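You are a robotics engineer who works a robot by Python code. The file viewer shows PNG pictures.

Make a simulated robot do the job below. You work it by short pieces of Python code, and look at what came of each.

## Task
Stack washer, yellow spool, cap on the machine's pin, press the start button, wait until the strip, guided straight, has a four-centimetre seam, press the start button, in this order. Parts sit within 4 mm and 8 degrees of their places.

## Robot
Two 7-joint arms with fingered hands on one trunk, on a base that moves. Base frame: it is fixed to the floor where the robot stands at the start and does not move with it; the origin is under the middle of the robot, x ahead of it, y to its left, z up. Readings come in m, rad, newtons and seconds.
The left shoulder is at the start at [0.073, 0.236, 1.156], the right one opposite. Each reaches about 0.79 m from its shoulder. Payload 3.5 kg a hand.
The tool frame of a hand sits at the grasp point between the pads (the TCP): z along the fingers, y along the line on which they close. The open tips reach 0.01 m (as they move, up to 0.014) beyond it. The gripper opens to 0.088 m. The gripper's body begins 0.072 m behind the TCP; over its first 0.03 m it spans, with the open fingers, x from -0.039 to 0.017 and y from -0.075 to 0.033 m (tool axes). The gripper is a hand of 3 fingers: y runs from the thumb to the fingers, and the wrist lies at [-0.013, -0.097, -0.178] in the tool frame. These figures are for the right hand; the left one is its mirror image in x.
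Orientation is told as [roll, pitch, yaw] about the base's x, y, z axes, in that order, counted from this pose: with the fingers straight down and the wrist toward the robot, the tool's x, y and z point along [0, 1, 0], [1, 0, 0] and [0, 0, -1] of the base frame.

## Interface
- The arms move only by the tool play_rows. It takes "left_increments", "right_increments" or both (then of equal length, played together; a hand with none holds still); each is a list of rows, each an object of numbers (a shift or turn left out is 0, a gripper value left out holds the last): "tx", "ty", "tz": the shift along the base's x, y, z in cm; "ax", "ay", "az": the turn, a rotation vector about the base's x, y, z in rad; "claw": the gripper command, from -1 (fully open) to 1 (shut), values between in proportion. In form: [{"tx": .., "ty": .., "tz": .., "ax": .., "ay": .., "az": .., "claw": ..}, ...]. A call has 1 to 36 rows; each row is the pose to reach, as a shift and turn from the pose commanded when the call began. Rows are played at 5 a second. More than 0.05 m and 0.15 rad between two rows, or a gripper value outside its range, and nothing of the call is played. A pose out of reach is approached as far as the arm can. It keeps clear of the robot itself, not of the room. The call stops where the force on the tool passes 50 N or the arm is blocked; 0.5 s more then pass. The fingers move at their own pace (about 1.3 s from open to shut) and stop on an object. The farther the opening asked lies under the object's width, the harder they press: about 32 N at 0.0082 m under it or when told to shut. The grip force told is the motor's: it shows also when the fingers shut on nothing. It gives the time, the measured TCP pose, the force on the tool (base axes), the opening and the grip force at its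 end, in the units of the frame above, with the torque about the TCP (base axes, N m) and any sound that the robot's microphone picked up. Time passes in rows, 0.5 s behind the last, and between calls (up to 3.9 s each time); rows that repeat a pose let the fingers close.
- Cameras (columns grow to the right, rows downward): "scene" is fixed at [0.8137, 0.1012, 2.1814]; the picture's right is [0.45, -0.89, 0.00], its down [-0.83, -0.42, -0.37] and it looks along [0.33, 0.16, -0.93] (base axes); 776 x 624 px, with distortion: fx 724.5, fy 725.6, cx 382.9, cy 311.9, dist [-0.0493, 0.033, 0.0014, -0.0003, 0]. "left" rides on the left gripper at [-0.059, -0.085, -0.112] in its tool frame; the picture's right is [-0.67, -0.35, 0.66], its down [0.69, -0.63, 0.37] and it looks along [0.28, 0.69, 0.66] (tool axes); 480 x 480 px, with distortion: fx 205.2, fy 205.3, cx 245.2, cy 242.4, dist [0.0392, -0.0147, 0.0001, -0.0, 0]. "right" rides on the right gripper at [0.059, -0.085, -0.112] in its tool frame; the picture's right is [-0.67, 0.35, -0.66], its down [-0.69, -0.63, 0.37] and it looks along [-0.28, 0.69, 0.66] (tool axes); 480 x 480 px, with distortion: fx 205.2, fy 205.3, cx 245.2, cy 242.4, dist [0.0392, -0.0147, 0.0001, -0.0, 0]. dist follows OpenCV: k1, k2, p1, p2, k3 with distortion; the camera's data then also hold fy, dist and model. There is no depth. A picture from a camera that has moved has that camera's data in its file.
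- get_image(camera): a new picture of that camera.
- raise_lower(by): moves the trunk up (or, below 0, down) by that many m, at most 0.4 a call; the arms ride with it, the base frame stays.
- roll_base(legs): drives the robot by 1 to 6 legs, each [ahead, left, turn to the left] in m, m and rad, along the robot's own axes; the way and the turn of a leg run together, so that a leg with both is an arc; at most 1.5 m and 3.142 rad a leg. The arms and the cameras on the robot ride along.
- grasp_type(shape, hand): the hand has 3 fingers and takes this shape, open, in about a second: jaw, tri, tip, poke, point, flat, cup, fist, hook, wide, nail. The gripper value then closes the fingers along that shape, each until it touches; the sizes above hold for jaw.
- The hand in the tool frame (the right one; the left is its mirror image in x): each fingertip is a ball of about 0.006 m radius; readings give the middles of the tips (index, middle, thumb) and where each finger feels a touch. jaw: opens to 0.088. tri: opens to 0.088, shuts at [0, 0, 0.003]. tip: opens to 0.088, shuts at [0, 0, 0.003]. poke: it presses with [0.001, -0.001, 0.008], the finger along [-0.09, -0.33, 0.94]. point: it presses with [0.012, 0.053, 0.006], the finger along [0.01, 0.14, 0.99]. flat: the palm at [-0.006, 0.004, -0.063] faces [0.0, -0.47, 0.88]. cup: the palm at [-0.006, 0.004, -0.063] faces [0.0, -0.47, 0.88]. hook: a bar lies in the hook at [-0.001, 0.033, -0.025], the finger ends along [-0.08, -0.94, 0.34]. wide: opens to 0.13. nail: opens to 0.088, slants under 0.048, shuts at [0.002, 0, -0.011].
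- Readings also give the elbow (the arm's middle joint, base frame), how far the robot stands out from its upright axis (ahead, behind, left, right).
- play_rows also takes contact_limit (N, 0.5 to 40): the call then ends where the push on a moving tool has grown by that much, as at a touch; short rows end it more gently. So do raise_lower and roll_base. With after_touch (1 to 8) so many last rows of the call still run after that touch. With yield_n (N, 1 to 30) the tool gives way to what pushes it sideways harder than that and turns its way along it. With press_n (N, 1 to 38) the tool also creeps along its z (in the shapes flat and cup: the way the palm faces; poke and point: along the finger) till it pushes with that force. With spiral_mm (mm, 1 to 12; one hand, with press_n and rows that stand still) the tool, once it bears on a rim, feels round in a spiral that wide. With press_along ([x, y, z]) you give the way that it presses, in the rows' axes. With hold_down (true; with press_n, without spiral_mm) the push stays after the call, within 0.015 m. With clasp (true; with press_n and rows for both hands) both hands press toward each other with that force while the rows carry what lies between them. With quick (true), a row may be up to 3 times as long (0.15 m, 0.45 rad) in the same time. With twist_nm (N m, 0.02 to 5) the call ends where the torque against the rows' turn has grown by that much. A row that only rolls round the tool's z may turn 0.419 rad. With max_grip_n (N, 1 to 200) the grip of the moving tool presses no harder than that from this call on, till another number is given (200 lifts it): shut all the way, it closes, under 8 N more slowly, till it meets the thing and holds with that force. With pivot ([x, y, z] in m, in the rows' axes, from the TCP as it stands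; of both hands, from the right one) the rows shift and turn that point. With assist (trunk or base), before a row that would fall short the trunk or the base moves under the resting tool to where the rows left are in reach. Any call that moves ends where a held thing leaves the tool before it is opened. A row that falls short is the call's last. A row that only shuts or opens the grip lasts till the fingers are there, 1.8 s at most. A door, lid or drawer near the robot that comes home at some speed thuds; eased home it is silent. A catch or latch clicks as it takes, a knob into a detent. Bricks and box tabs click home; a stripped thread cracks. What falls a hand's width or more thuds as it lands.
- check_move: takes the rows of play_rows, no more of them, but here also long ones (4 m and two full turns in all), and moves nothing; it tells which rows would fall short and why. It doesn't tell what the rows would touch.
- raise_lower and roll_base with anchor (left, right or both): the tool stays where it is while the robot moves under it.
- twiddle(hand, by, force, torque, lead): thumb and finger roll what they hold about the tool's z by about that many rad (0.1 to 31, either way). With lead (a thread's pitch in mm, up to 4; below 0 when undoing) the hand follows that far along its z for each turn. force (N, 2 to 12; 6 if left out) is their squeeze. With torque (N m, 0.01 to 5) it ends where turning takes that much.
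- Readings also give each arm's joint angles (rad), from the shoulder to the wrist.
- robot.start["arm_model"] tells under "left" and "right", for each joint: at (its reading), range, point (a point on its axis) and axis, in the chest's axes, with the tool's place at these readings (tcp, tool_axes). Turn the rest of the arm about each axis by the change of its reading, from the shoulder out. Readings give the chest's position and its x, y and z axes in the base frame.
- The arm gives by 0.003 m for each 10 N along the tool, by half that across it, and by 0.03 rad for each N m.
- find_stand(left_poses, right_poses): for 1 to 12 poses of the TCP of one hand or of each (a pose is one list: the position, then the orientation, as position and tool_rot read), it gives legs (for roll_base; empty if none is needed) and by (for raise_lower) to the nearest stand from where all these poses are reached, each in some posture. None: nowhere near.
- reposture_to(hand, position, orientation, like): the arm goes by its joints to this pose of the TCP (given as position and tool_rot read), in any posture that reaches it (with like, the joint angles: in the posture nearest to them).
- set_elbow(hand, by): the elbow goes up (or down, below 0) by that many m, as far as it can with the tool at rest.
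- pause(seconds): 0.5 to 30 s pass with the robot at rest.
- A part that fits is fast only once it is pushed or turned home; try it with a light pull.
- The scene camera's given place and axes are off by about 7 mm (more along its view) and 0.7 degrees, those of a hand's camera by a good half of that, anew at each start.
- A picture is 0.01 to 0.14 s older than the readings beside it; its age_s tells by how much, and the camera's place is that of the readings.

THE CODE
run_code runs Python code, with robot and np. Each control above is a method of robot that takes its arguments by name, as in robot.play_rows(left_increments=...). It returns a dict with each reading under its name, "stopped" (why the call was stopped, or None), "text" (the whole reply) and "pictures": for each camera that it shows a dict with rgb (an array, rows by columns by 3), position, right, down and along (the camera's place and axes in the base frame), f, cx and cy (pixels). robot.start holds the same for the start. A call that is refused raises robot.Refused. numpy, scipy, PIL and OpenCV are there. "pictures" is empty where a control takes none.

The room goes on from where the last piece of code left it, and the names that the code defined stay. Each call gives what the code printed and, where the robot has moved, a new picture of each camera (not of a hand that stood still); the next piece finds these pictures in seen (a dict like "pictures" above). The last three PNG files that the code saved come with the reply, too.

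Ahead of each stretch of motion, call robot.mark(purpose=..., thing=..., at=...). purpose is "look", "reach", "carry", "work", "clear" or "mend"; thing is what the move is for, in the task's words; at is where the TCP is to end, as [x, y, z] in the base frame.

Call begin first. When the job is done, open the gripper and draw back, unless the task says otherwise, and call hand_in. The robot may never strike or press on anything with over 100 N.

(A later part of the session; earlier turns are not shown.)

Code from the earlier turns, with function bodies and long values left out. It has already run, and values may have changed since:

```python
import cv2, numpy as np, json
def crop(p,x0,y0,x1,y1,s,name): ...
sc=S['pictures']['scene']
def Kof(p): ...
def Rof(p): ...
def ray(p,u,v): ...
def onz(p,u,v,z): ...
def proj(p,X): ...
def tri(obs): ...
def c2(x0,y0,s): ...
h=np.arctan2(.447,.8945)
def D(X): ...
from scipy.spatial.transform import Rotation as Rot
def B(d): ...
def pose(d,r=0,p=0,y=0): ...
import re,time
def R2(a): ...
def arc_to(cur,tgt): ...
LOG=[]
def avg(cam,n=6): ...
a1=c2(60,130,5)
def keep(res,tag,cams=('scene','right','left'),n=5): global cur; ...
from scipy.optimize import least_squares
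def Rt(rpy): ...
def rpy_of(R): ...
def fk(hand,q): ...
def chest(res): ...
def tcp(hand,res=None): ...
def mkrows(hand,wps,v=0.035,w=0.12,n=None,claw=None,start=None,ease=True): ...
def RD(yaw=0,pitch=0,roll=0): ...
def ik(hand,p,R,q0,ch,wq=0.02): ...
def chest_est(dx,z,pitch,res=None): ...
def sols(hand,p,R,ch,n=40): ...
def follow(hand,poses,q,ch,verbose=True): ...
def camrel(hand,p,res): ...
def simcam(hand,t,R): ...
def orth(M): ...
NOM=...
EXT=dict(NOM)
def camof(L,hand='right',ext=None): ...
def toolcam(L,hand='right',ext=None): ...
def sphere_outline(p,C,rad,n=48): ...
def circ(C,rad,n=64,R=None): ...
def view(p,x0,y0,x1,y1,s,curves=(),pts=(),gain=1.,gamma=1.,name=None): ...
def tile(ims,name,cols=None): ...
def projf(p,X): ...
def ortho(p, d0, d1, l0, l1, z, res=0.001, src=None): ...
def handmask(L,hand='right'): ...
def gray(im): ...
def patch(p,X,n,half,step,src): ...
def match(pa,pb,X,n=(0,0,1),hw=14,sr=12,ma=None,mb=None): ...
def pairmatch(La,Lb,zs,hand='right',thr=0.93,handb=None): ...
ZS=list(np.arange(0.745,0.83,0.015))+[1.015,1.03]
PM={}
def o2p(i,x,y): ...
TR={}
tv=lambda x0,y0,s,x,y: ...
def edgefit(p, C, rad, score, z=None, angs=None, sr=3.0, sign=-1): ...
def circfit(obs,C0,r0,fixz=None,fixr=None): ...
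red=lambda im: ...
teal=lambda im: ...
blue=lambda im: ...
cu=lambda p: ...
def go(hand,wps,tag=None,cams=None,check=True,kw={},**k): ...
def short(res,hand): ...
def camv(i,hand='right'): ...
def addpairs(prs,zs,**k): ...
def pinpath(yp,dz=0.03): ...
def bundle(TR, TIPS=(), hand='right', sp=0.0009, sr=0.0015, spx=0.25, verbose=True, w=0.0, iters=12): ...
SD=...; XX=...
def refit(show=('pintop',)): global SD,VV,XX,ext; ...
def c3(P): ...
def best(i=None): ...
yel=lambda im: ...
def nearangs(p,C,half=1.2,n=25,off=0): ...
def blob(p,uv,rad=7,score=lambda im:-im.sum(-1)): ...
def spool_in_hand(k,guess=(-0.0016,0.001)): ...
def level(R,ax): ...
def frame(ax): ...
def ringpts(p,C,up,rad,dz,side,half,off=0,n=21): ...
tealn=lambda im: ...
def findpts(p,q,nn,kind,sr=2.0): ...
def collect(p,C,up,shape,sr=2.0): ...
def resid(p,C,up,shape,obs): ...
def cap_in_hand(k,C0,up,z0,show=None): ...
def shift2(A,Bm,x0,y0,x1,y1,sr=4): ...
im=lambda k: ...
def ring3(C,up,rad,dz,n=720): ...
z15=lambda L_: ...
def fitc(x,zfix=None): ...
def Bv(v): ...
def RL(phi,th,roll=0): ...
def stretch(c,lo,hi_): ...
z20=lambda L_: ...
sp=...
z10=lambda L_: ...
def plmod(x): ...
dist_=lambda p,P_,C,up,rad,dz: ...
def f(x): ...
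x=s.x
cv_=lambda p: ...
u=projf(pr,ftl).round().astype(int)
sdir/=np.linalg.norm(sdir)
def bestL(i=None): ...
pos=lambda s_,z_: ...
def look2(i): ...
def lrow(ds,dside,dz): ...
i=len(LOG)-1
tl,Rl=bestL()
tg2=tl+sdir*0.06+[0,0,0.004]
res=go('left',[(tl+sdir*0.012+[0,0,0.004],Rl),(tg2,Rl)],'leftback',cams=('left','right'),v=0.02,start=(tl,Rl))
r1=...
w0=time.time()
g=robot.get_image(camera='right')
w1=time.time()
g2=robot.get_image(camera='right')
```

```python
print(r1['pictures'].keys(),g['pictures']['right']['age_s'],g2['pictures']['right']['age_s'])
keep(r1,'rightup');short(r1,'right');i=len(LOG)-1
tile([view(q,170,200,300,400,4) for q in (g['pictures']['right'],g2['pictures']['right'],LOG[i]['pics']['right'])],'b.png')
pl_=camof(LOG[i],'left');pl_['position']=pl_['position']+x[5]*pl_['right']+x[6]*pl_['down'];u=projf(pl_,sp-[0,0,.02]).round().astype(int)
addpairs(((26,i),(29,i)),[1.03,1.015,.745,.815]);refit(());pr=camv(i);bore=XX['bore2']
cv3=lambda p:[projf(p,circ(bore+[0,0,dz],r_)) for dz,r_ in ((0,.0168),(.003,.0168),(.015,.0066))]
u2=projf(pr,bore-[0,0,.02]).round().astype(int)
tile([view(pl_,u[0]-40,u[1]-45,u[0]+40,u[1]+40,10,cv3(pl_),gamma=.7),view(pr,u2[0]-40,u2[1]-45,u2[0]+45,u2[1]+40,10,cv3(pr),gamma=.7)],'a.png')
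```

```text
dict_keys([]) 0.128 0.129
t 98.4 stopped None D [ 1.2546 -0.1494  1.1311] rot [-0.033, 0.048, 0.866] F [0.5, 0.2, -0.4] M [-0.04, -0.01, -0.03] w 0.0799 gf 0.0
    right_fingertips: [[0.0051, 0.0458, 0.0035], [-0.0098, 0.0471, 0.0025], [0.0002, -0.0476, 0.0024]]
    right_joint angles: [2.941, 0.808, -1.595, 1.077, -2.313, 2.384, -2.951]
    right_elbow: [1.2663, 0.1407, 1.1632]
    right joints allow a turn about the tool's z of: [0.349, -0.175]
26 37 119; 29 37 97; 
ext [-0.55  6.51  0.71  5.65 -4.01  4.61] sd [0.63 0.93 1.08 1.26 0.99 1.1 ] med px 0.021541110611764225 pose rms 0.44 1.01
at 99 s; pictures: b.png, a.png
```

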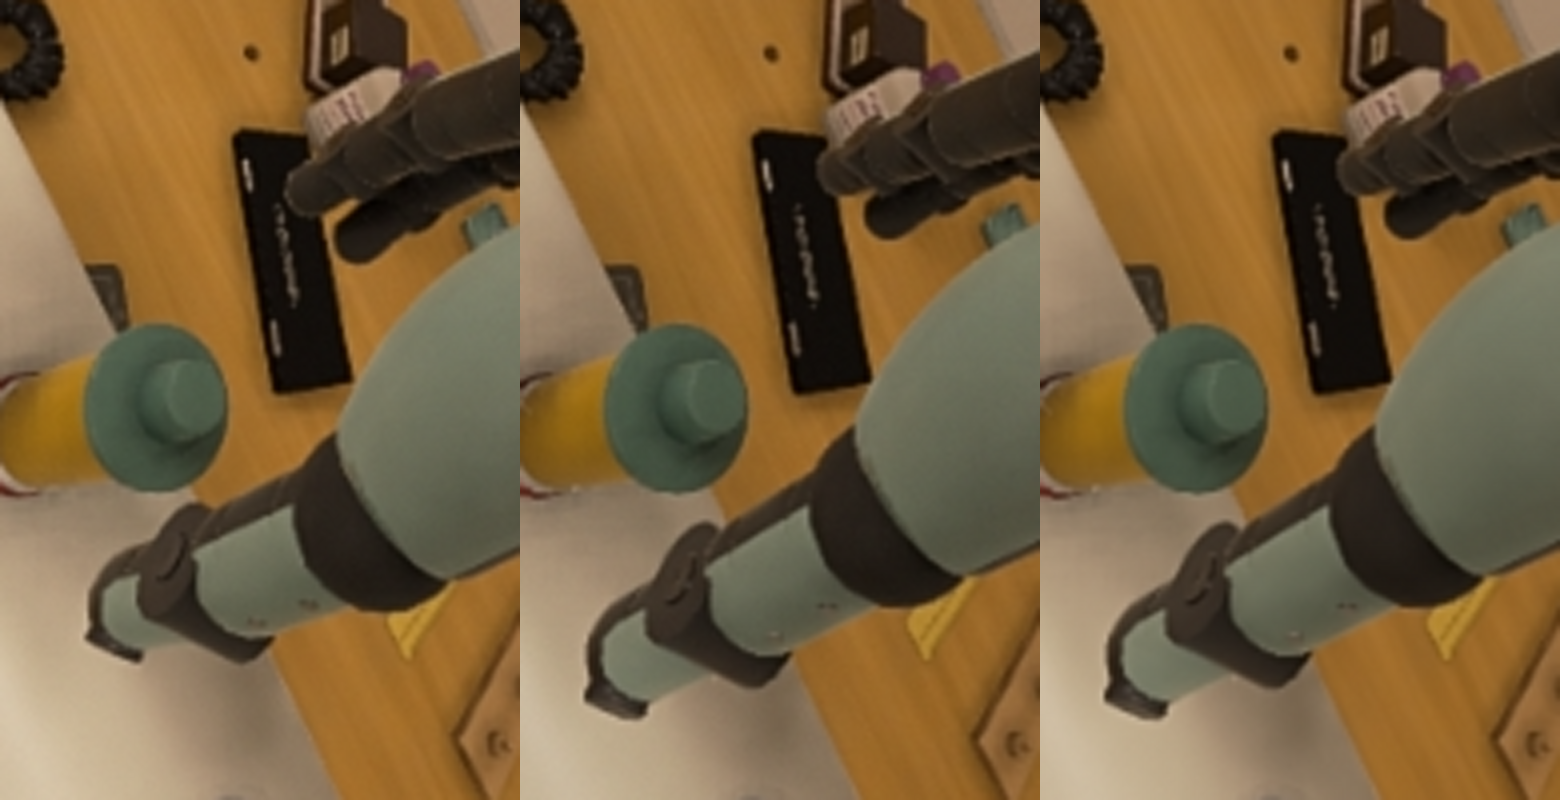

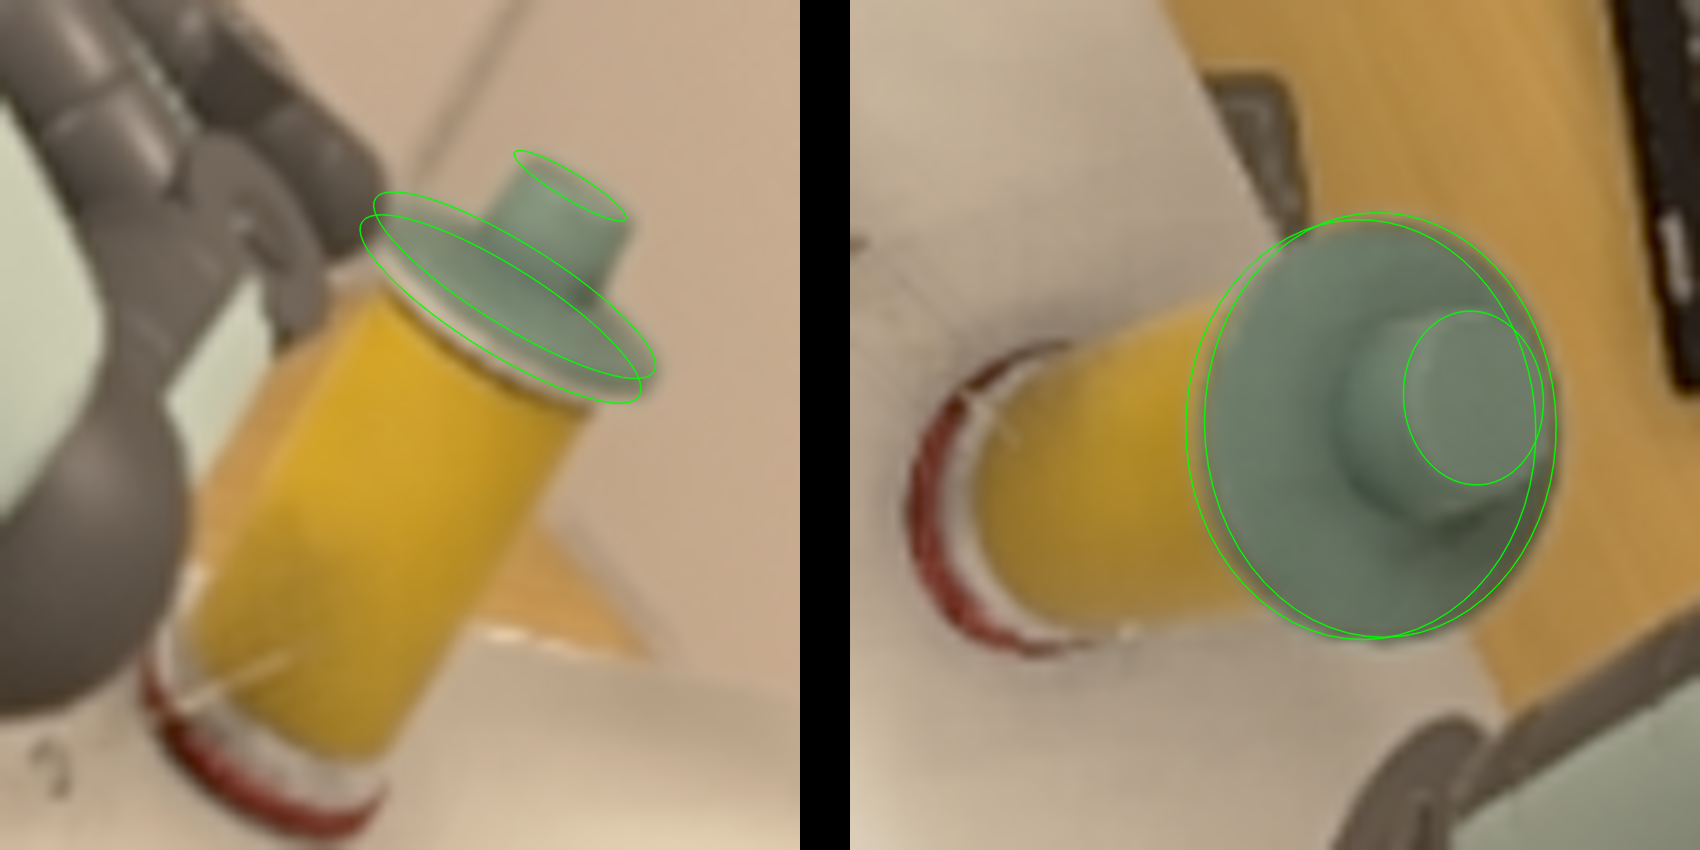

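```python
view(LOG[30]['pics']['left'],275,0,480,210,6,gamma=1.8,name='a.png')
ims=[ortho(camv(k),1.10,1.33,-0.16,0.13,0.82,0.0004)[0] for k in (1,10,17)]+[ortho(sc,1.10,1.33,-0.16,0.13,0.82,0.0004)[0]]
ims=[(255*(i_/255.)**2.0).astype(np.uint8) for i_ in ims]
tile(ims,'b.png',2)
tile([view(LOG[12]['pics']['right'],70,250,170,400,6),view(LOG[31]['pics']['left'],160,400,300,480,6)],'c.png')
```

```text
at 99 s; pictures: a.png, b.png, c.png
```

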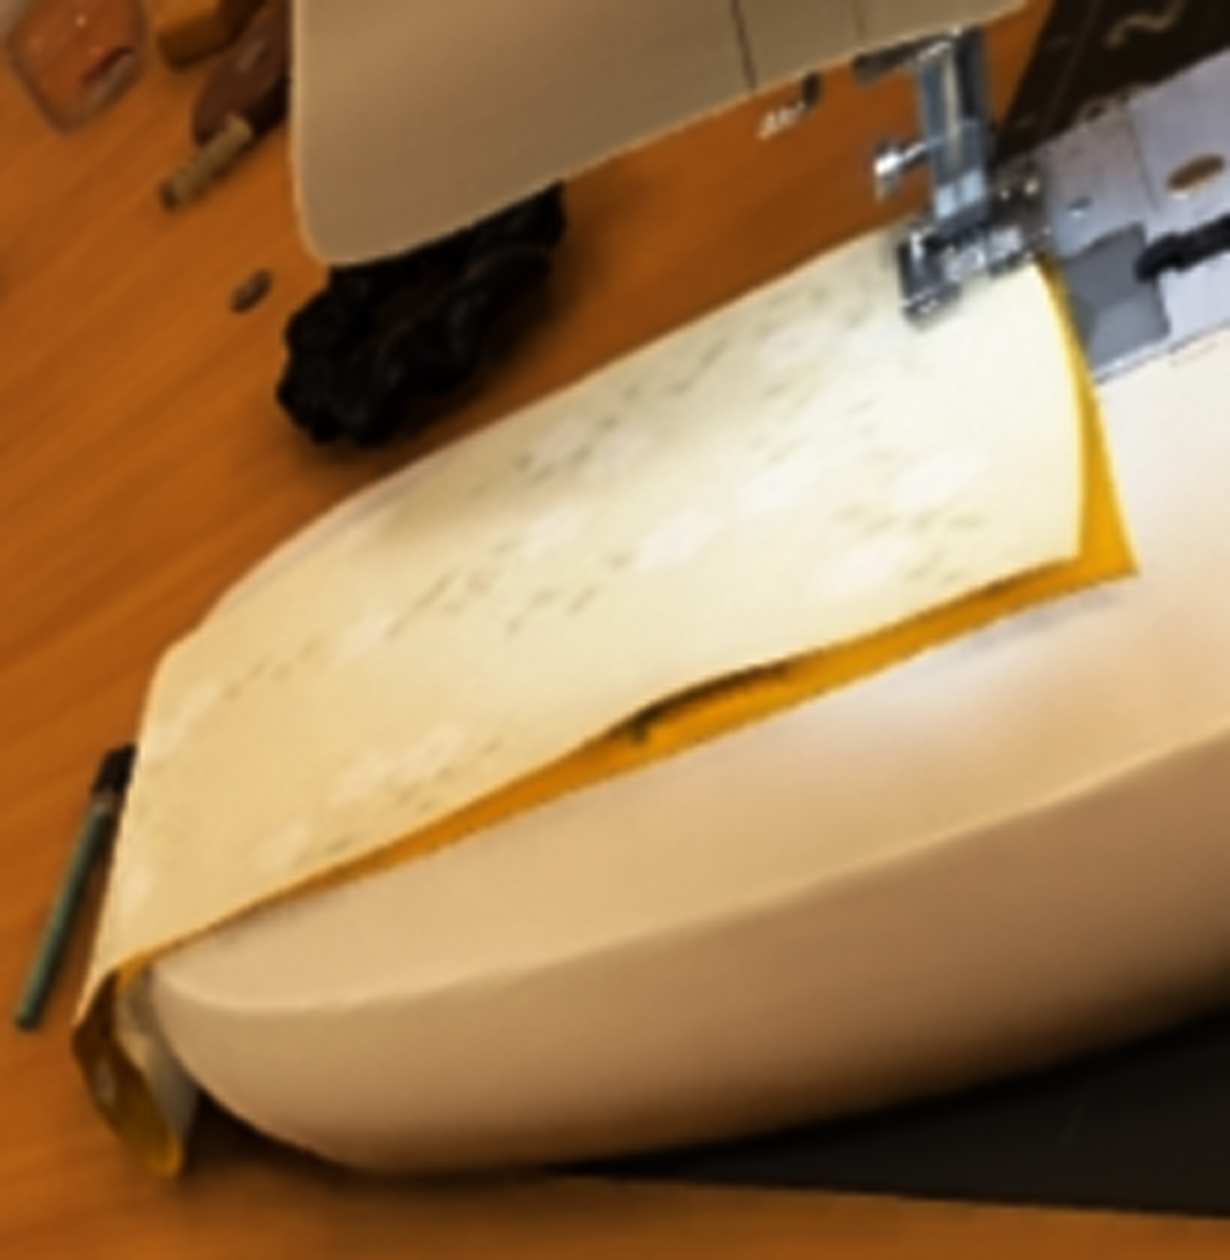

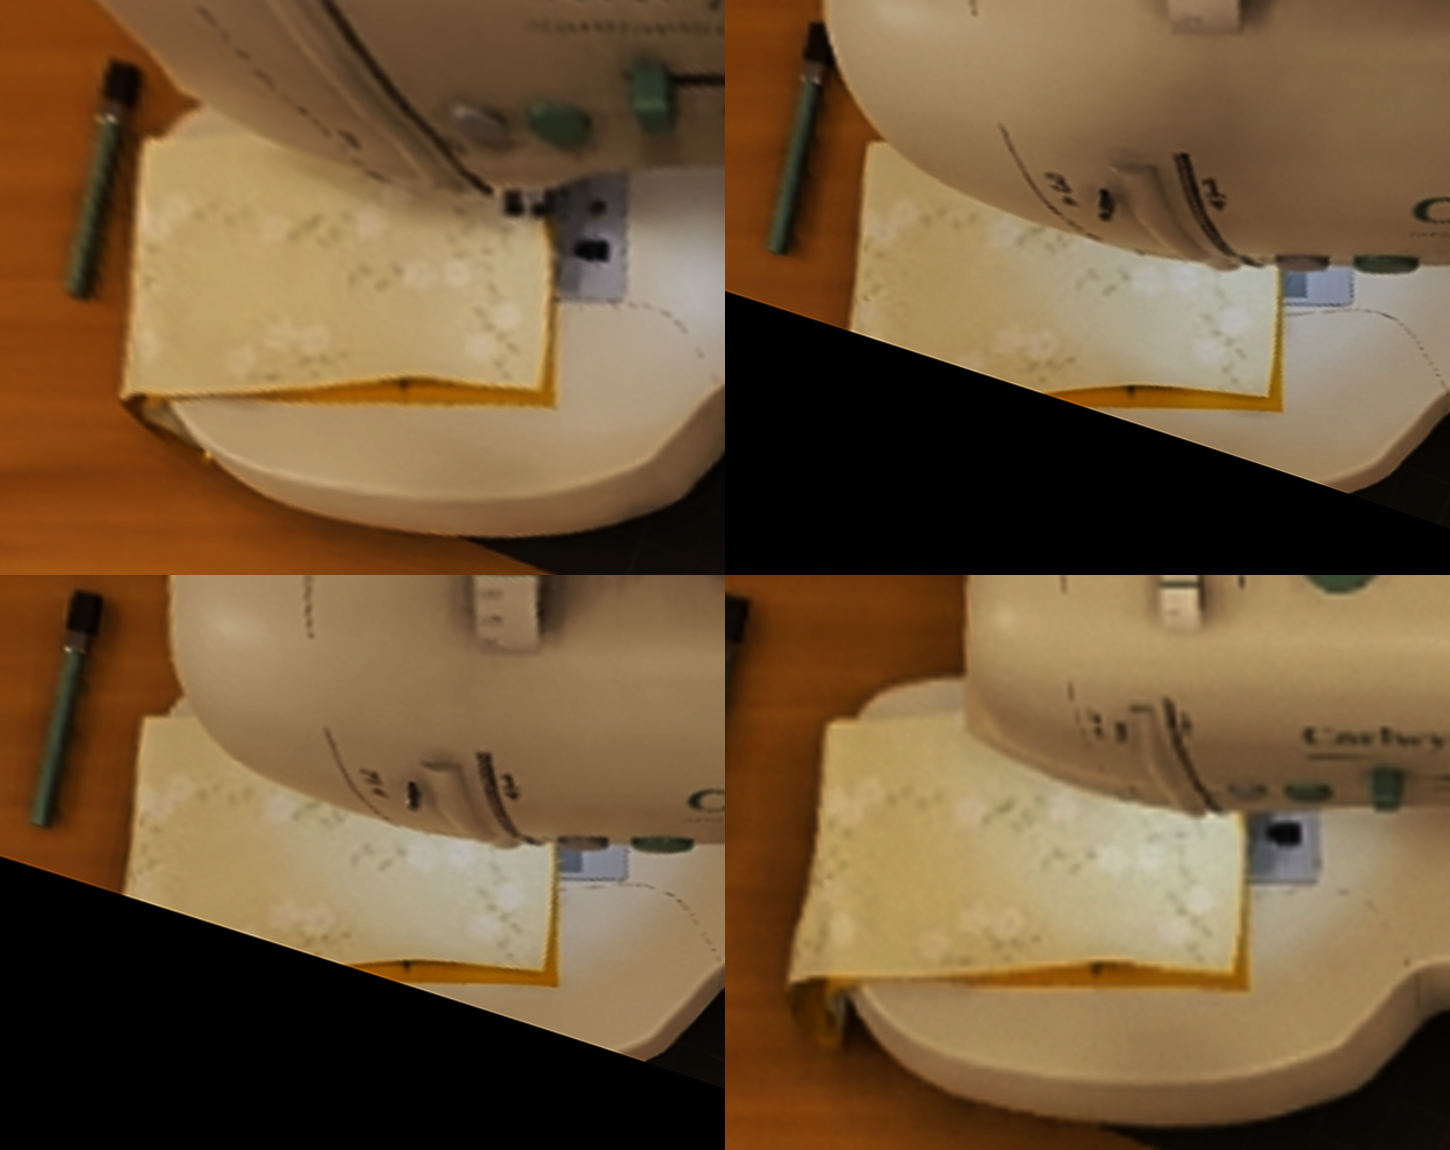

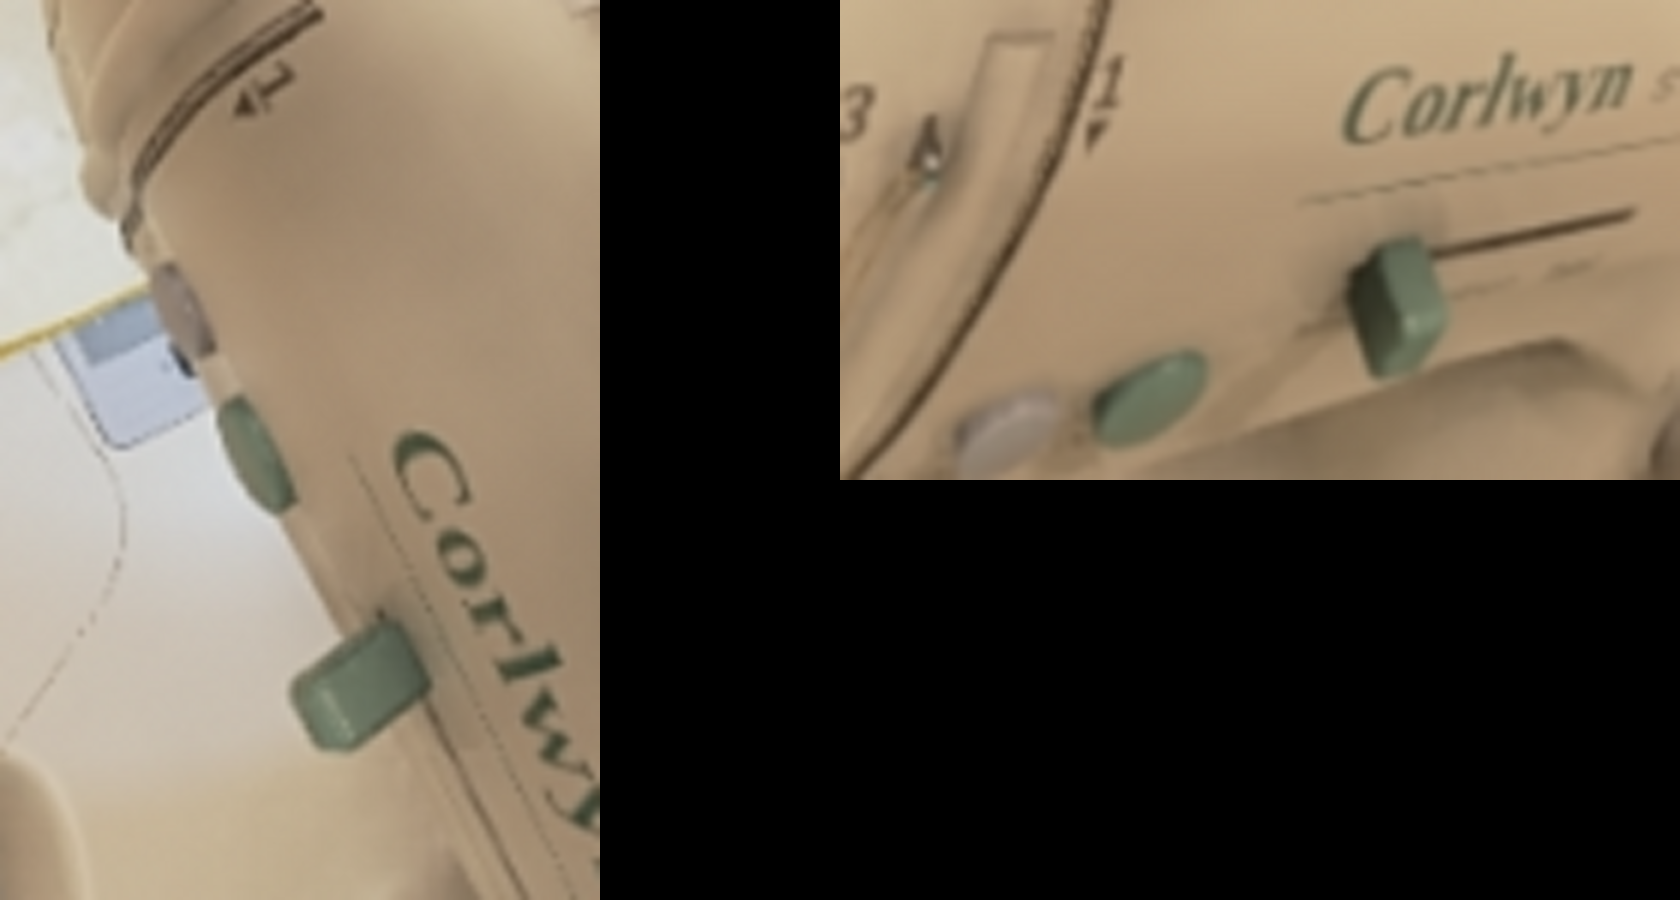

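```python
# left mount from points already fixed by the right camera
EXT['left']=(NOM['left'][0]+x[5]*NOM['left'][1][0]+x[6]*NOM['left'][1][1],NOM['left'][1])
def left_obs(lv,rviews,maxn=400):
    out=[]
    for k,tr in TR.items():
        if k not in XX or np.linalg.norm(SD[k])>6: continue
        vs=[v for v in tr if v in rviews]
        if not vs: continue
        pb=camof(LOG[lv],'left');X=XX[k];u=projf(pb,X)
        if (X-pb['position'])@pb['along']<0.05 or u.min()<8 or u.max()>472: continue
        m=match(camv(vs[0]),pb,X,ma=handmask(LOG[vs[0]]),mb=handmask(LOG[lv],'left'))
        if m and m[2]>0.88: out.append((lv,X,m[1]))
    return out
LO=[]
for lv in (1,2,3,4,30,31,37):
    o=left_obs(lv,(1,2,8,9,16,17));LO+=o;print(lv,len(o),end='; ')
def fit_left(LO,TL=()):
    vs=sorted({o[0] for o in LO});P_=np.array([o[1] for o in LO]);U=np.array([o[2] for o in LO]);vi=np.array([vs.index(o[0]) for o in LO])
    T=np.array([bestL(v)[0] for v in vs]);Rm=np.array([bestL(v)[1] for v in vs])
    pc=dict(LOG[0]['pics']['left']);pc.update(position=np.zeros(3),right=[1,0,0],down=[0,1,0],along=[0,0,1])
    E=lambda y:(NOM['left'][0]+y[:3]*1e-3,NOM['left'][1]@Rot.from_rotvec(y[3:6]*1e-3).as_matrix())
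    def f(y):
        ct,M=E(y);dv=y[6:].reshape(-1,6);R=Rot.from_rotvec(dv[:,3:]*1e-3).as_matrix()@Rm
        e=projf(pc,(np.einsum('nji,nj->ni',R[vi],P_-(T+dv[:,:3]*1e-3)[vi])-ct)@M.T)-U
        n2=(e**2).sum(1,keepdims=True)/.25+1e-9;e=e/.5*np.sqrt(np.log1p(n2)/n2)
        return np.concatenate([e.ravel(),y[:3]/4,y[3:6]/7,(dv/[.7,.7,.7,1.5,1.5,1.5]).ravel()]+[(projf(pc,(np.array(C)-ct)@M.T)-uv)/s_ for C,uv,s_ in TL])
    s=least_squares(f,np.zeros(6+6*len(vs)));print('\nleft ext',s.x[:6].round(1),'sd',np.sqrt(np.diag(np.linalg.inv(s.jac.T@s.jac)))[:6].round(1),'med',np.median(np.abs(s.fun[:2*len(LO)]))*.5)
    return E(s.x)
EXT['left']=fit_left(LO)
p=toolcam(LOG[2],'left');ft=LOG[2]['res']['left_fingertips'];u=projf(p,np.array(ft)).round().astype(int)
view(p,u[0,0]-35,u[0,1]-20,u[0,0]+25,u[0,1]+30,11,[sphere_outline(p,c,.0055) for c in ft],gamma=.6,name='a.png')
tile([view(LOG[30]['pics']['left'],0,70,240,260,4),view(LOG[1]['pics']['left'],180,165,320,290,6)],'b.png')
```

```text
1 7; 2 17; 3 16; 4 14; 30 12; 31 10; 37 5; 
left ext [ 2.8 -5.4 -1.1  2.5 -3.  -0.1] sd [1.  0.5 0.6 1.4 2.2 1.3] med 0.21382495209360425
at 99 s; pictures: a.png, b.png
```

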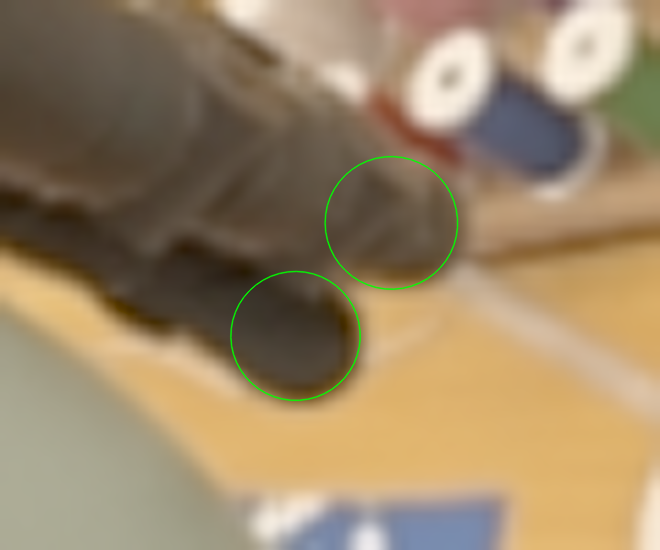

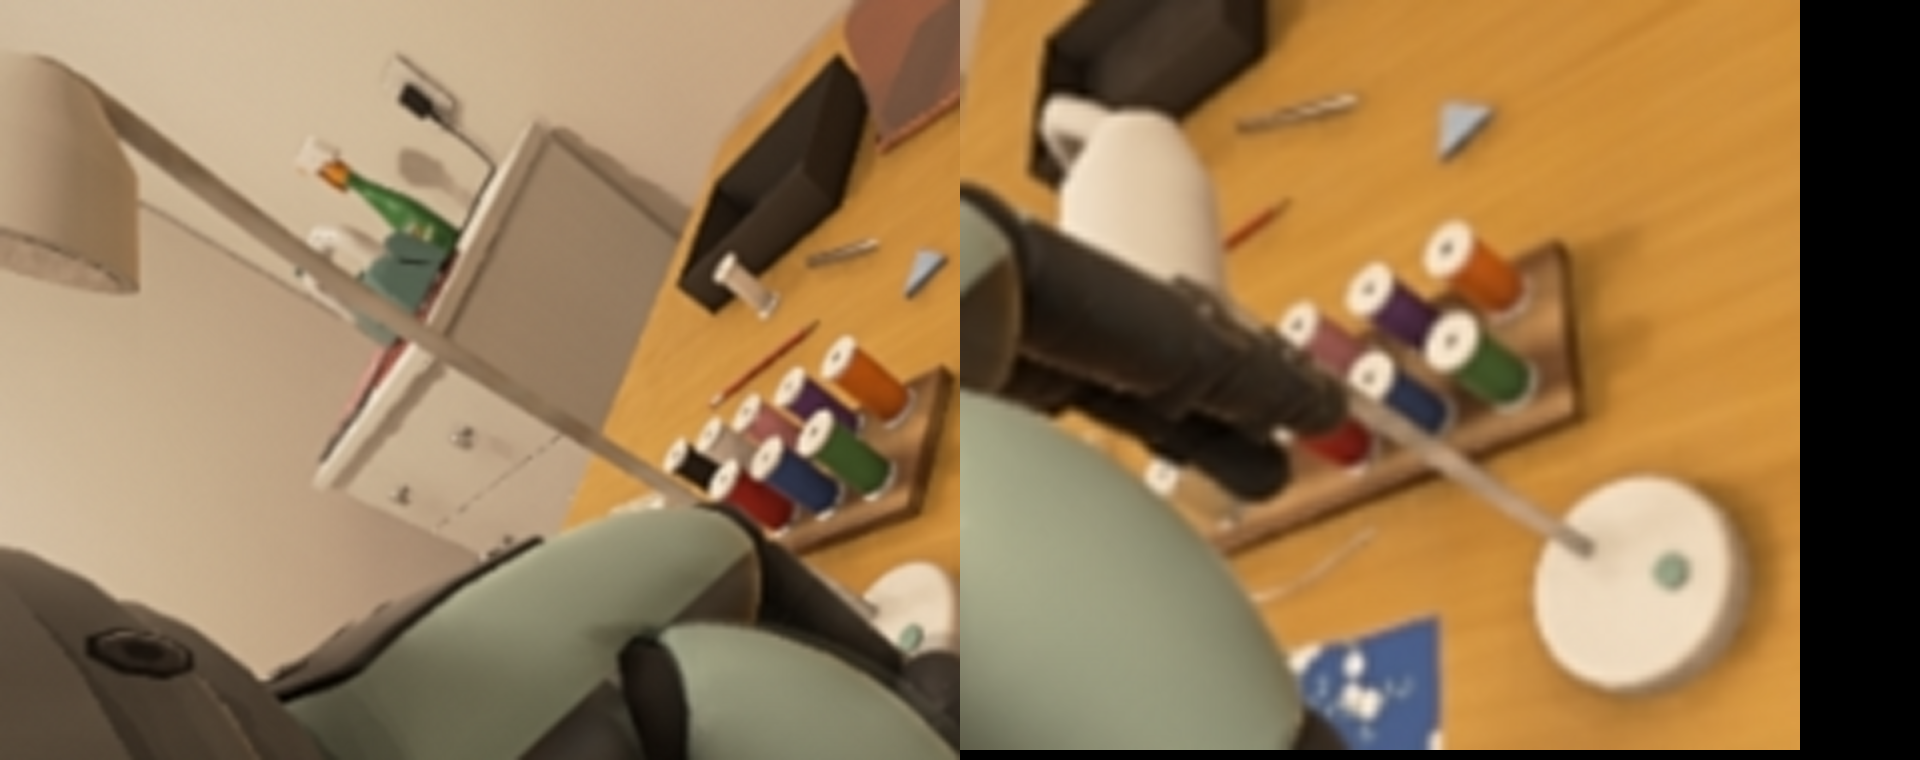

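```python
def camL(i):
    t,R=bestL(i);ct,cRr=EXT['left'];M=cRr@R.T;p=dict(LOG[i]['pics']['left']);p.update(position=t+R@ct,right=M[0],down=M[1],along=M[2]);return p
addpairs(((11,10),(12,10)),ZS);refit(())
def od(k,x_,y_): return projf(camv(k),B([1.33-y_*.0004,0.13-x_*.0004,.82]))
L31,L30,L1_,L2_=camL(31),camL(30),camL(1),camL(2);b6=lambda x_,y_:tv(275,0,6,x_,y_)
G={'green':[(camv(1),*od(1,562,126)),(camv(10),*od(10,1387-725,265)),(camv(17),*od(17,662,845-575)),(camv(12),*tv(70,250,6,252,458)),(L31,*tv(160,400,6,1155-840,403))],
'grey':[(camv(1),*od(1,480,126)),(camv(10),*od(10,1302-725,265)),(camv(12),*tv(70,250,6,178,312)),(L31,*tv(160,400,6,1012-840,438))],
'slidertip':[(camv(12),*tv(70,250,6,315,715)),(L31,*tv(160,400,6,1412-840,325)),(camv(1),*od(1,656,115))],
'slotR':[(L31,*tv(160,400,6,1632-840,213)),(camv(1),*a1(718,768))],
'cFRlow':[(camv(1),*od(1,556,406)),(camv(10),*od(10,1282-725,410)),(camv(17),*od(17,558,986-575)),(L30,*b6(1138,573))],
'cFRtop':[(camv(1),*od(1,540,388)),(camv(10),*od(10,1269-725,397)),(L30,*b6(1077,552))],
'footFL':[(camv(1),*od(1,505,216)),(L30,*b6(910,325))],
'footFR':[(camv(1),*od(1,548,215)),(L30,*b6(1040,262))],
'cBL':[(camv(1),*od(1,143,139)),(camv(10),*od(10,867-725,143)),(L30,*b6(165,655))],
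'dot':[(camv(1),*od(1,405,386)),(camv(10),*od(10,1132-725,392)),(L30,*b6(640,733))],
'plateFR':[(camv(1),*od(1,626,300)),(camv(10),*od(10,1353-725,304)),(camv(17),*od(17,628,878-575))],
'headcorner':[(L30,*b6(322,262)),(L1_,*tv(340,0,5,238,663))],
'lamptop':[(L1_,*tv(180,165,6,1140-960,115)),(sc,60,371)],
'lampmouth':[(L30,*tv(0,70,4,55,255)),(sc,56,392)],
}
GX={}
for k,o in G.items():
    X,e=tri(o);GX[k]=X;print(k,D(X),e)
# outline of the head from the left pictures: lower edge
for uv in ((322,262),(450,228),(600,150),(800,70),(1020,5)):
    print('lower edge at z=.885/.895',D(onz(L30,*b6(*uv),.885))[:2],D(onz(L30,*b6(*uv),.895))[:2])
print(D(L30['position']))
```

```text
11 10 125; 12 10 119; 

Python died in this piece (out of memory, or a crash in a library). The names are as they were before it; the robot is as its last call left it.
at 99 s; pictures: none, as the robot has not moved
```

```python
print(len(TR))
import collections
cnt=collections.Counter()
for k in list(TR):
    if k.startswith('m') and k[1].isdigit():
        pr_=tuple(k.split('_')[:2]);n_=int(k.split('_')[2]);tot=len(PM[int(pr_[0][1:]),int(pr_[1])])
        if n_%max(1,int(np.ceil(tot/22)))!=0: del TR[k]
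print(len(TR))
def addpairs(prs,zs,**k):
    for i,j in prs:
        PM[i,j]=pairmatch(LOG[i],LOG[j],zs,**k);print(i,j,len(PM[i,j]),end='; ');st=max(1,int(np.ceil(len(PM[i,j])/22)))
        for n,m in enumerate(PM[i,j]):
            if n%st==0: TR[f'm{i}_{j}_{n}']={i:m[0],j:m[1]}
    print()
addpairs(((11,10),(12,10)),ZS);refit()
```

```text
5005
1206
11 10 125; 12 10 119; 
ext [-0.56  6.53  0.74  5.75 -4.03  4.59] sd [0.64 0.94 1.08 1.28 1.04 1.12] med px 0.021764605592125008 pose rms 0.42 0.85
pintop [1.1907 0.4236 1.0748] [ 1.2545 -0.1534  1.0748] [0.95 0.67 1.22]
at 99 s; pictures: none, as the robot has not moved
```

```python
def camL(i):
    t,R=bestL(i);ct,cRr=EXT['left'];M=cRr@R.T;p=dict(LOG[i]['pics']['left']);p.update(position=t+R@ct,right=M[0],down=M[1],along=M[2]);return p
def od(k,x_,y_): return projf(camv(k),B([1.33-y_*.0004,0.13-x_*.0004,.82]))
L31,L30,L1_,L2_=camL(31),camL(30),camL(1),camL(2);b6=lambda x_,y_:tv(275,0,6,x_,y_)
G={'green':[(camv(1),*od(1,562,126)),(camv(10),*od(10,1387-725,265)),(camv(17),*od(17,662,845-575)),(camv(12),*tv(70,250,6,252,458)),(L31,*tv(160,400,6,1155-840,403))],
'grey':[(camv(1),*od(1,480,126)),(camv(10),*od(10,1302-725,265)),(camv(12),*tv(70,250,6,178,312)),(L31,*tv(160,400,6,1012-840,438))],
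'slidertip':[(camv(12),*tv(70,250,6,315,715)),(L31,*tv(160,400,6,1412-840,325)),(camv(1),*od(1,656,115))],
'slotR':[(L31,*tv(160,400,6,1632-840,213)),(camv(1),*a1(718,768))],
'cFRlow':[(camv(1),*od(1,556,406)),(camv(10),*od(10,1282-725,410)),(camv(17),*od(17,558,986-575)),(L30,*b6(1138,573))],
'cFRtop':[(camv(1),*od(1,540,388)),(camv(10),*od(10,1269-725,397)),(L30,*b6(1077,552))],
'footFL':[(camv(1),*od(1,505,216)),(L30,*b6(910,325))],
'footFR':[(camv(1),*od(1,548,215)),(L30,*b6(1040,262))],
'cBL':[(camv(1),*od(1,143,139)),(camv(10),*od(10,867-725,143)),(L30,*b6(165,655))],
'dot':[(camv(1),*od(1,405,386)),(camv(10),*od(10,1132-725,392)),(L30,*b6(640,733))],
'plateFR':[(camv(1),*od(1,626,300)),(camv(10),*od(10,1353-725,304)),(camv(17),*od(17,628,878-575))],
'headcorner':[(L30,*b6(322,262)),(L1_,*tv(340,0,5,238,663))],
'lamptop':[(L1_,*tv(180,165,6,1140-960,115)),(sc,60,371)],
'lampmouth':[(L30,*tv(0,70,4,55,255)),(sc,56,392)],
}
GX={}
for k,o in G.items():
    X,e=tri(o);GX[k]=X;print(k,D(X),e)
for uv in ((322,262),(450,228),(600,150),(800,70),(1020,5)):
    print('lower edge at z=.885/.895',D(onz(L30,*b6(*uv),.885))[:2],D(onz(L30,*b6(*uv),.895))[:2])
print(D(L30['position']))
```

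```text
green [ 1.2016 -0.1326  0.9462] [0.0006, 0.0003, 0.0004, 0.0004, 0.0007]
grey [ 1.2017 -0.1106  0.9467] [0.0006, 0.0006, 0.0004, 0.0009]
slidertip [ 1.1922 -0.1625  0.9669] [0.0016, 0.0019, 0.0008]
slotR [ 1.2015 -0.2187  0.9651] [0.0001, 0.0001]
cFRlow [ 1.1659 -0.0934  0.8235] [0.0005, 0.0003, 0.0004, 0.0002]
cFRtop [ 1.1716 -0.0881  0.8263] [0.0009, 0.0007, 0.0004]
footFL [ 1.2405 -0.0744  0.8255] [0.0004, 0.0004]
footFR [ 1.2416 -0.0909  0.824 ] [0.0005, 0.0005]
cBL [1.2716 0.0694 0.8241] [0.0004, 0.0014, 0.0016]
dot [ 1.1734 -0.034   0.8249] [0.0005, 0.0004, 0.0003]
plateFR [ 1.2081 -0.1213  0.8242] [0.0001, 0.0002, 0.0002]
headcorner [1.243  0.0002 0.8904] [0.0001, 0.0001]
lamptop [1.1123 0.2268 1.0896] [0.0125, 0.0125]
lampmouth [1.0816 0.2448 1.0726] [0.0054, 0.0054]
lower edge at z=.885/.895 [1.255  0.0031] [ 1.2324 -0.0021]
lower edge at z=.885/.895 [ 1.2369 -0.0194] [ 1.2157 -0.0229]
lower edge at z=.885/.895 [ 1.2295 -0.0413] [ 1.2088 -0.0431]
lower edge at z=.885/.895 [ 1.2162 -0.0656] [ 1.1966 -0.0655]
lower edge at z=.885/.895 [ 1.2008 -0.0873] [ 1.1823 -0.0857]
[ 0.9549 -0.0652  1.0179]
at 99 s; pictures: none, as the robot has not moved
```

```python
x0,y0,hd0=cur['robot x, y, heading'];cp0,cR0=chest(cur)
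def moved(base,hd):
    # rigid map from the present stand to desk stand (base, hd)
    b_=B([*base,0]);Rz=Rot.from_euler('z',hd+h-hd0).as_matrix()
    return lambda X:b_+Rz@(np.array(X)-[x0,y0,0]),Rz
def RP(yaw,pitch): return Rot.from_euler('z',yaw+h).as_matrix()@Rt([0,pitch,0])
tipR=np.array([0.012,0.053,0.0]);btn=GX['green']
lamp=B([1.10,0.235,1.085])
def segd(P_,a_,b_):
    u=np.clip((P_-a_)@(b_-a_)/((b_-a_)@(b_-a_)),0,1);return np.linalg.norm(P_-a_-u*(b_-a_))
Rb=RP(0.2,-1.0);Rcl=RD(-0.1)
for base,hd in (((0.50,-0.20),0.0),((0.52,-0.22),0.15),((0.47,-0.2),0.1)):
    M,Rz=moved(base,hd);ch=(M(cp0),Rz@cR0);print('==',base,hd)
    tl,Rl=tcp('left');tr,Rr=tcp('right')
    wl=[(M(tl),Rz@Rl),(B([1.10,0.0,0.99]),Rcl),(B([1.203,.036,.86]),Rcl),(B([1.203,.036,.832]),Rcl),(B([1.25,.036,.832]),Rcl)]
    q=follow('left',wl,cur['left_joint angles'],ch);J=[ch[0]+ch[1]@x_ for x_ in fk('left',q)[2]];print('lamp',segd(lamp,J[3],J[5]))
    pb=btn-B([.0055,0,0])-Rb@tipR
    wr=[(M(tr),Rz@Rr),(pb+B([-.06,-.03,0.02]),Rb),(pb,Rb)]
    q=follow('right',wr,cur['right_joint angles'],ch);print([D(ch[0]+ch[1]@x_).round(3).tolist() for x_ in fk('right',q)[2][3:]])
    print('start',D(M(tl)),D(M(tr)))
cr=simcam('right',pb,Rb);cl=simcam('left',B([1.203,.036,.832]),Rcl);print(D(cr['position']),D(cl['position']))
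for n_ in ('cFRlow','footFL','dot','green'): print(n_,projf(cr,GX[n_]).round(),projf(cl,GX[n_]).round())
```

```text
== (0.5, -0.2) 0.0
[1.1  0.   0.99] [ 2.18  1.33 -0.9   1.79  2.2  -2.09  1.56] 0.0 0.0 [0.878 0.231 1.017] 0.148
[1.203 0.036 0.86 ] [ 1.8   1.23 -0.84  1.6   1.75 -1.7   1.18] 0.0 0.0 [0.902 0.231 0.936] 0.231
[1.203 0.036 0.832] [ 1.74  1.23 -0.84  1.63  1.69 -1.64  1.18] 0.0 0.0 [0.899 0.236 0.924] 0.232
[1.25  0.036 0.832] [ 1.79  1.1  -0.85  1.38  1.64 -1.61  1.03] 0.0 0.0 [0.924 0.204 0.919] 0.204
lamp 0.16679882250461173
[ 1.11  -0.18   0.922] [ 2.97  0.65 -2.13  2.09 -2.86  1.53 -1.31] 0.0146 0.229 [ 0.866 -0.422  1.161] -0.526
[ 1.17  -0.15   0.902] [ 2.97  0.33 -2.39  1.82 -2.86  1.37 -0.98] 0.0128 0.15 [ 0.864 -0.334  1.141] -0.412
[[0.864, -0.334, 1.141], [0.915, -0.273, 1.087], [0.98, -0.169, 0.936], [1.034, -0.164, 0.935]]
start [ 1.1033 -0.2192  1.1081] [ 1.0929 -0.2888  1.1311]
== (0.52, -0.22) 0.15
[1.1  0.   0.99] [ 2.24  1.17 -0.94  1.73  2.16 -2.02  1.5 ] 0.0 0.0 [0.866 0.228 1.023] 0.185
[1.203 0.036 0.86 ] [ 1.89  1.04 -0.9   1.52  1.73 -1.69  1.14] 0.0 0.0 [0.896 0.223 0.936] 0.223
[1.203 0.036 0.832] [ 1.83  1.04 -0.9   1.56  1.67 -1.64  1.14] 0.0 0.0 [0.893 0.227 0.921] 0.224
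[1.25  0.036 0.832] [ 1.88  0.91 -0.9   1.29  1.62 -1.59  0.98] 0.0 0.0 [0.918 0.193 0.92 ] 0.193
lamp 0.16987857101396375
[ 1.11  -0.18   0.922] [ 2.97  0.81 -2.1   2.25 -2.86  1.72 -1.44] 0.0161 0.263 [ 0.919 -0.435  1.161] -0.507
[ 1.17  -0.15   0.902] [ 2.97  0.5  -2.36  1.99 -2.86  1.57 -1.12] 0.0161 0.192 [ 0.913 -0.345  1.153] -0.425
[[0.913, -0.345, 1.153], [0.948, -0.277, 1.096], [0.98, -0.161, 0.943], [1.035, -0.157, 0.939]]
start [ 1.1194 -0.1489  1.1081] [ 1.1195 -0.2192  1.1311]
== (0.47, -0.2) 0.1
[1.1  0.   0.99] [ 2.23  1.1  -0.95  1.57  2.08 -2.01  1.43] 0.0 0.0 [0.852 0.215 1.019] 0.182
[1.203 0.036 0.86 ] [ 1.93  0.97 -0.91  1.31  1.68 -1.65  1.04] 0.0 0.0 [0.881 0.203 0.938] 0.203
[1.203 0.036 0.832] [ 1.87  0.97 -0.92  1.35  1.63 -1.6   1.04] 0.0 0.0 [0.879 0.208 0.923] 0.204
[1.25  0.036 0.832] [ 1.94  0.82 -0.92  1.02  1.59 -1.53  0.85] 0.0 0.0 [0.901 0.165 0.927] 0.165
lamp 0.17701834379243897
[ 1.11  -0.18   0.922] [ 2.97  0.76 -2.23  2.09 -2.86  1.49 -1.33] 0.0166 0.248 [ 0.86  -0.42   1.159] -0.509
[ 1.17  -0.15   0.902] [ 2.97  0.36 -2.55  1.83 -2.86  1.34 -0.88] 0.0153 0.155 [ 0.851 -0.308  1.143] -0.408
[[0.851, -0.308, 1.143], [0.906, -0.254, 1.086], [0.98, -0.164, 0.93], [1.035, -0.16, 0.93]]
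start [ 1.0722 -0.1589  1.1081] [ 1.0688 -0.2292  1.1311]
[ 1.0201 -0.1188  0.8892] [ 1.1133 -0.0107  0.9438]
cFRlow [ 86. 320.] [476. 144.]
footFL [113. 284.] [332. 143.]
dot [ 13. 251.] [365. 230.]
green [252. 228.] [ 459. -527.]
at 99 s; pictures: none, as the robot has not moved
```

```python
M,Rz=moved((0.50,-0.20),0.0);ch=(M(cp0),Rz@cR0)
def RPr(yaw,pitch,roll): return Rot.from_euler('z',yaw+h).as_matrix()@Rot.from_euler('x',roll).as_matrix()@Rt([0,pitch,0])
print(cur['right_joint angles'])
for yaw,pit,ro in ((0.2,-1.0,0),(0.3,-1.0,0.4),(0.2,-1.0,-0.3),(0.3,-0.75,0.0),(0.45,-0.9,0.3)):
    Rb=RPr(yaw,pit,ro);pb=btn-B([.0055,0,0])-Rb@tipR;print(yaw,pit,ro,'cam',D(simcam('right',pb,Rb)['position']),'finger dir',D(Rb@[0.01,.14,.99]))
    o=sols('right',pb,Rb,ch,16)
    for q,e in sorted(o,key=lambda t:(np.sign(t[0][5]),t[1][2]))[::2]: print('  ',q.round(2),e.round(3))
```

```text
[2.941, 0.808, -1.595, 1.077, -2.313, 2.384, -2.951]
0.2 -1.0 0 cam [ 1.0201 -0.1188  0.8892] finger dir [ 0.8886  0.1903 -0.4171]
   [ 1.16 -0.38 -0.14  1.91 -0.27 -1.1   0.4 ] [ 0.814 -0.275  0.69 ]
   [ 1.16 -0.4  -0.13  1.91 -0.27 -1.08  0.37] [ 0.81  -0.27   0.691]
   [ 1.31  0.08 -0.44  1.92 -0.08 -1.41  1.  ] [ 0.894 -0.378  0.704]
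   [ 1.49  0.38 -0.7   1.93  0.13 -1.6   1.44] [ 0.943 -0.443  0.763]
   [ 1.64  0.54 -0.89  1.94  0.27 -1.69  1.7 ] [ 0.963 -0.471  0.814]
   [ 1.88  0.68 -1.18  1.95  2.48  1.77 -2.21] [ 0.975 -0.489  0.889]
0.3 -1.0 0.4 cam [ 1.0142 -0.1189  0.9126] finger dir [ 0.8174  0.4325 -0.3803]
   [ 1.18 -0.18 -0.25  1.93 -0.12 -1.18  0.98] [ 0.843 -0.321  0.681]
   [ 1.61  0.56 -0.89  1.95  0.24 -1.58  2.06] [ 0.96  -0.48   0.809]
   [ 2.71  0.6  -2.18  1.95  0.69 -1.58 -3.  ] [ 0.922 -0.419  1.099]
   [ 2.71  0.6  -2.18  1.95  0.69 -1.58 -3.  ] [ 0.922 -0.419  1.099]
   [ 1.52  0.47 -0.77  1.95  2.42  1.53 -2.14] [ 0.948 -0.464  0.776]
   [ 1.78  0.67 -1.09  1.96  2.51  1.63 -1.82] [ 0.971 -0.495  0.862]
0.2 -1.0 -0.3 cam [ 1.0239 -0.1375  0.8774] finger dir [ 0.9132  0.0691 -0.4014]
   [ 1.21 -0.27 -0.18  1.93 -0.17 -1.19  0.21] [ 0.837 -0.298  0.69 ]
   [ 1.6   0.52 -0.82  1.95  0.26 -1.65  1.31] [ 0.959 -0.47   0.804]
   [ 1.67  0.58 -0.9   1.96  0.31 -1.67  1.41] [ 0.965 -0.48   0.826]
   [ 1.81  0.67 -1.08  1.96  0.4  -1.71  1.61] [ 0.973 -0.493  0.872]
   [ 1.47  0.37 -0.65  1.95  2.36  1.57 -3.  ] [ 0.94  -0.442  0.758]
   [ 1.85  0.69 -1.12  1.96  2.52  1.72 -2.53] [ 0.974 -0.495  0.885]
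   [ 2.1   0.77 -1.41  1.97  2.62  1.73 -2.28] [ 0.972 -0.496  0.955]
0.3 -0.75 0.0 cam [ 1.0112 -0.1391  0.933 ] finger dir [ 0.7396  0.2392 -0.6289]
   [ 1.36 -0.4   0.02  1.93  0.07 -1.56  0.39] [ 0.842 -0.259  0.726]
   [ 1.99  0.78 -1.13  1.96  0.8  -1.63  1.88] [ 0.971 -0.508  0.933]
   [ 2.05  0.81 -1.21  1.96  0.82 -1.6   1.93] [ 0.969 -0.51   0.95 ]
   [ 1.41  0.   -0.26  1.93  2.42  1.73  2.96] [ 0.906 -0.352  0.728]
   [ 1.82  0.68 -0.92  1.96  2.86  1.7  -2.46] [ 0.973 -0.496  0.88 ]
0.45 -0.9 0.3 cam [ 1.0137 -0.1563  0.9226] finger dir [ 0.7075  0.5183 -0.4802]
   [ 1.27  0.04 -0.23  1.96  0.34 -1.34  0.93] [ 0.887 -0.376  0.697]
   [ 1.31  0.2  -0.34  1.97  0.36 -1.35  1.11] [ 0.907 -0.414  0.712]
   [ 1.6   0.67 -0.8   1.98  0.44 -1.33  1.76] [ 0.956 -0.514  0.82 ]
   [ 1.64  0.71 -0.85  1.99  0.44 -1.33  1.82] [ 0.958 -0.52   0.833]
   [ 1.23 -0.23 -0.05  1.96  2.69  1.32  3.  ] [ 0.849 -0.309  0.692]
   [ 1.79  0.81 -1.05  1.99  2.86  1.31 -1.85] [ 0.963 -0.534  0.882]
   [ 1.85  0.85 -1.13  1.99  2.86  1.3  -1.77] [ 0.963 -0.537  0.9  ]
at 99 s; pictures: none, as the robot has not moved
```

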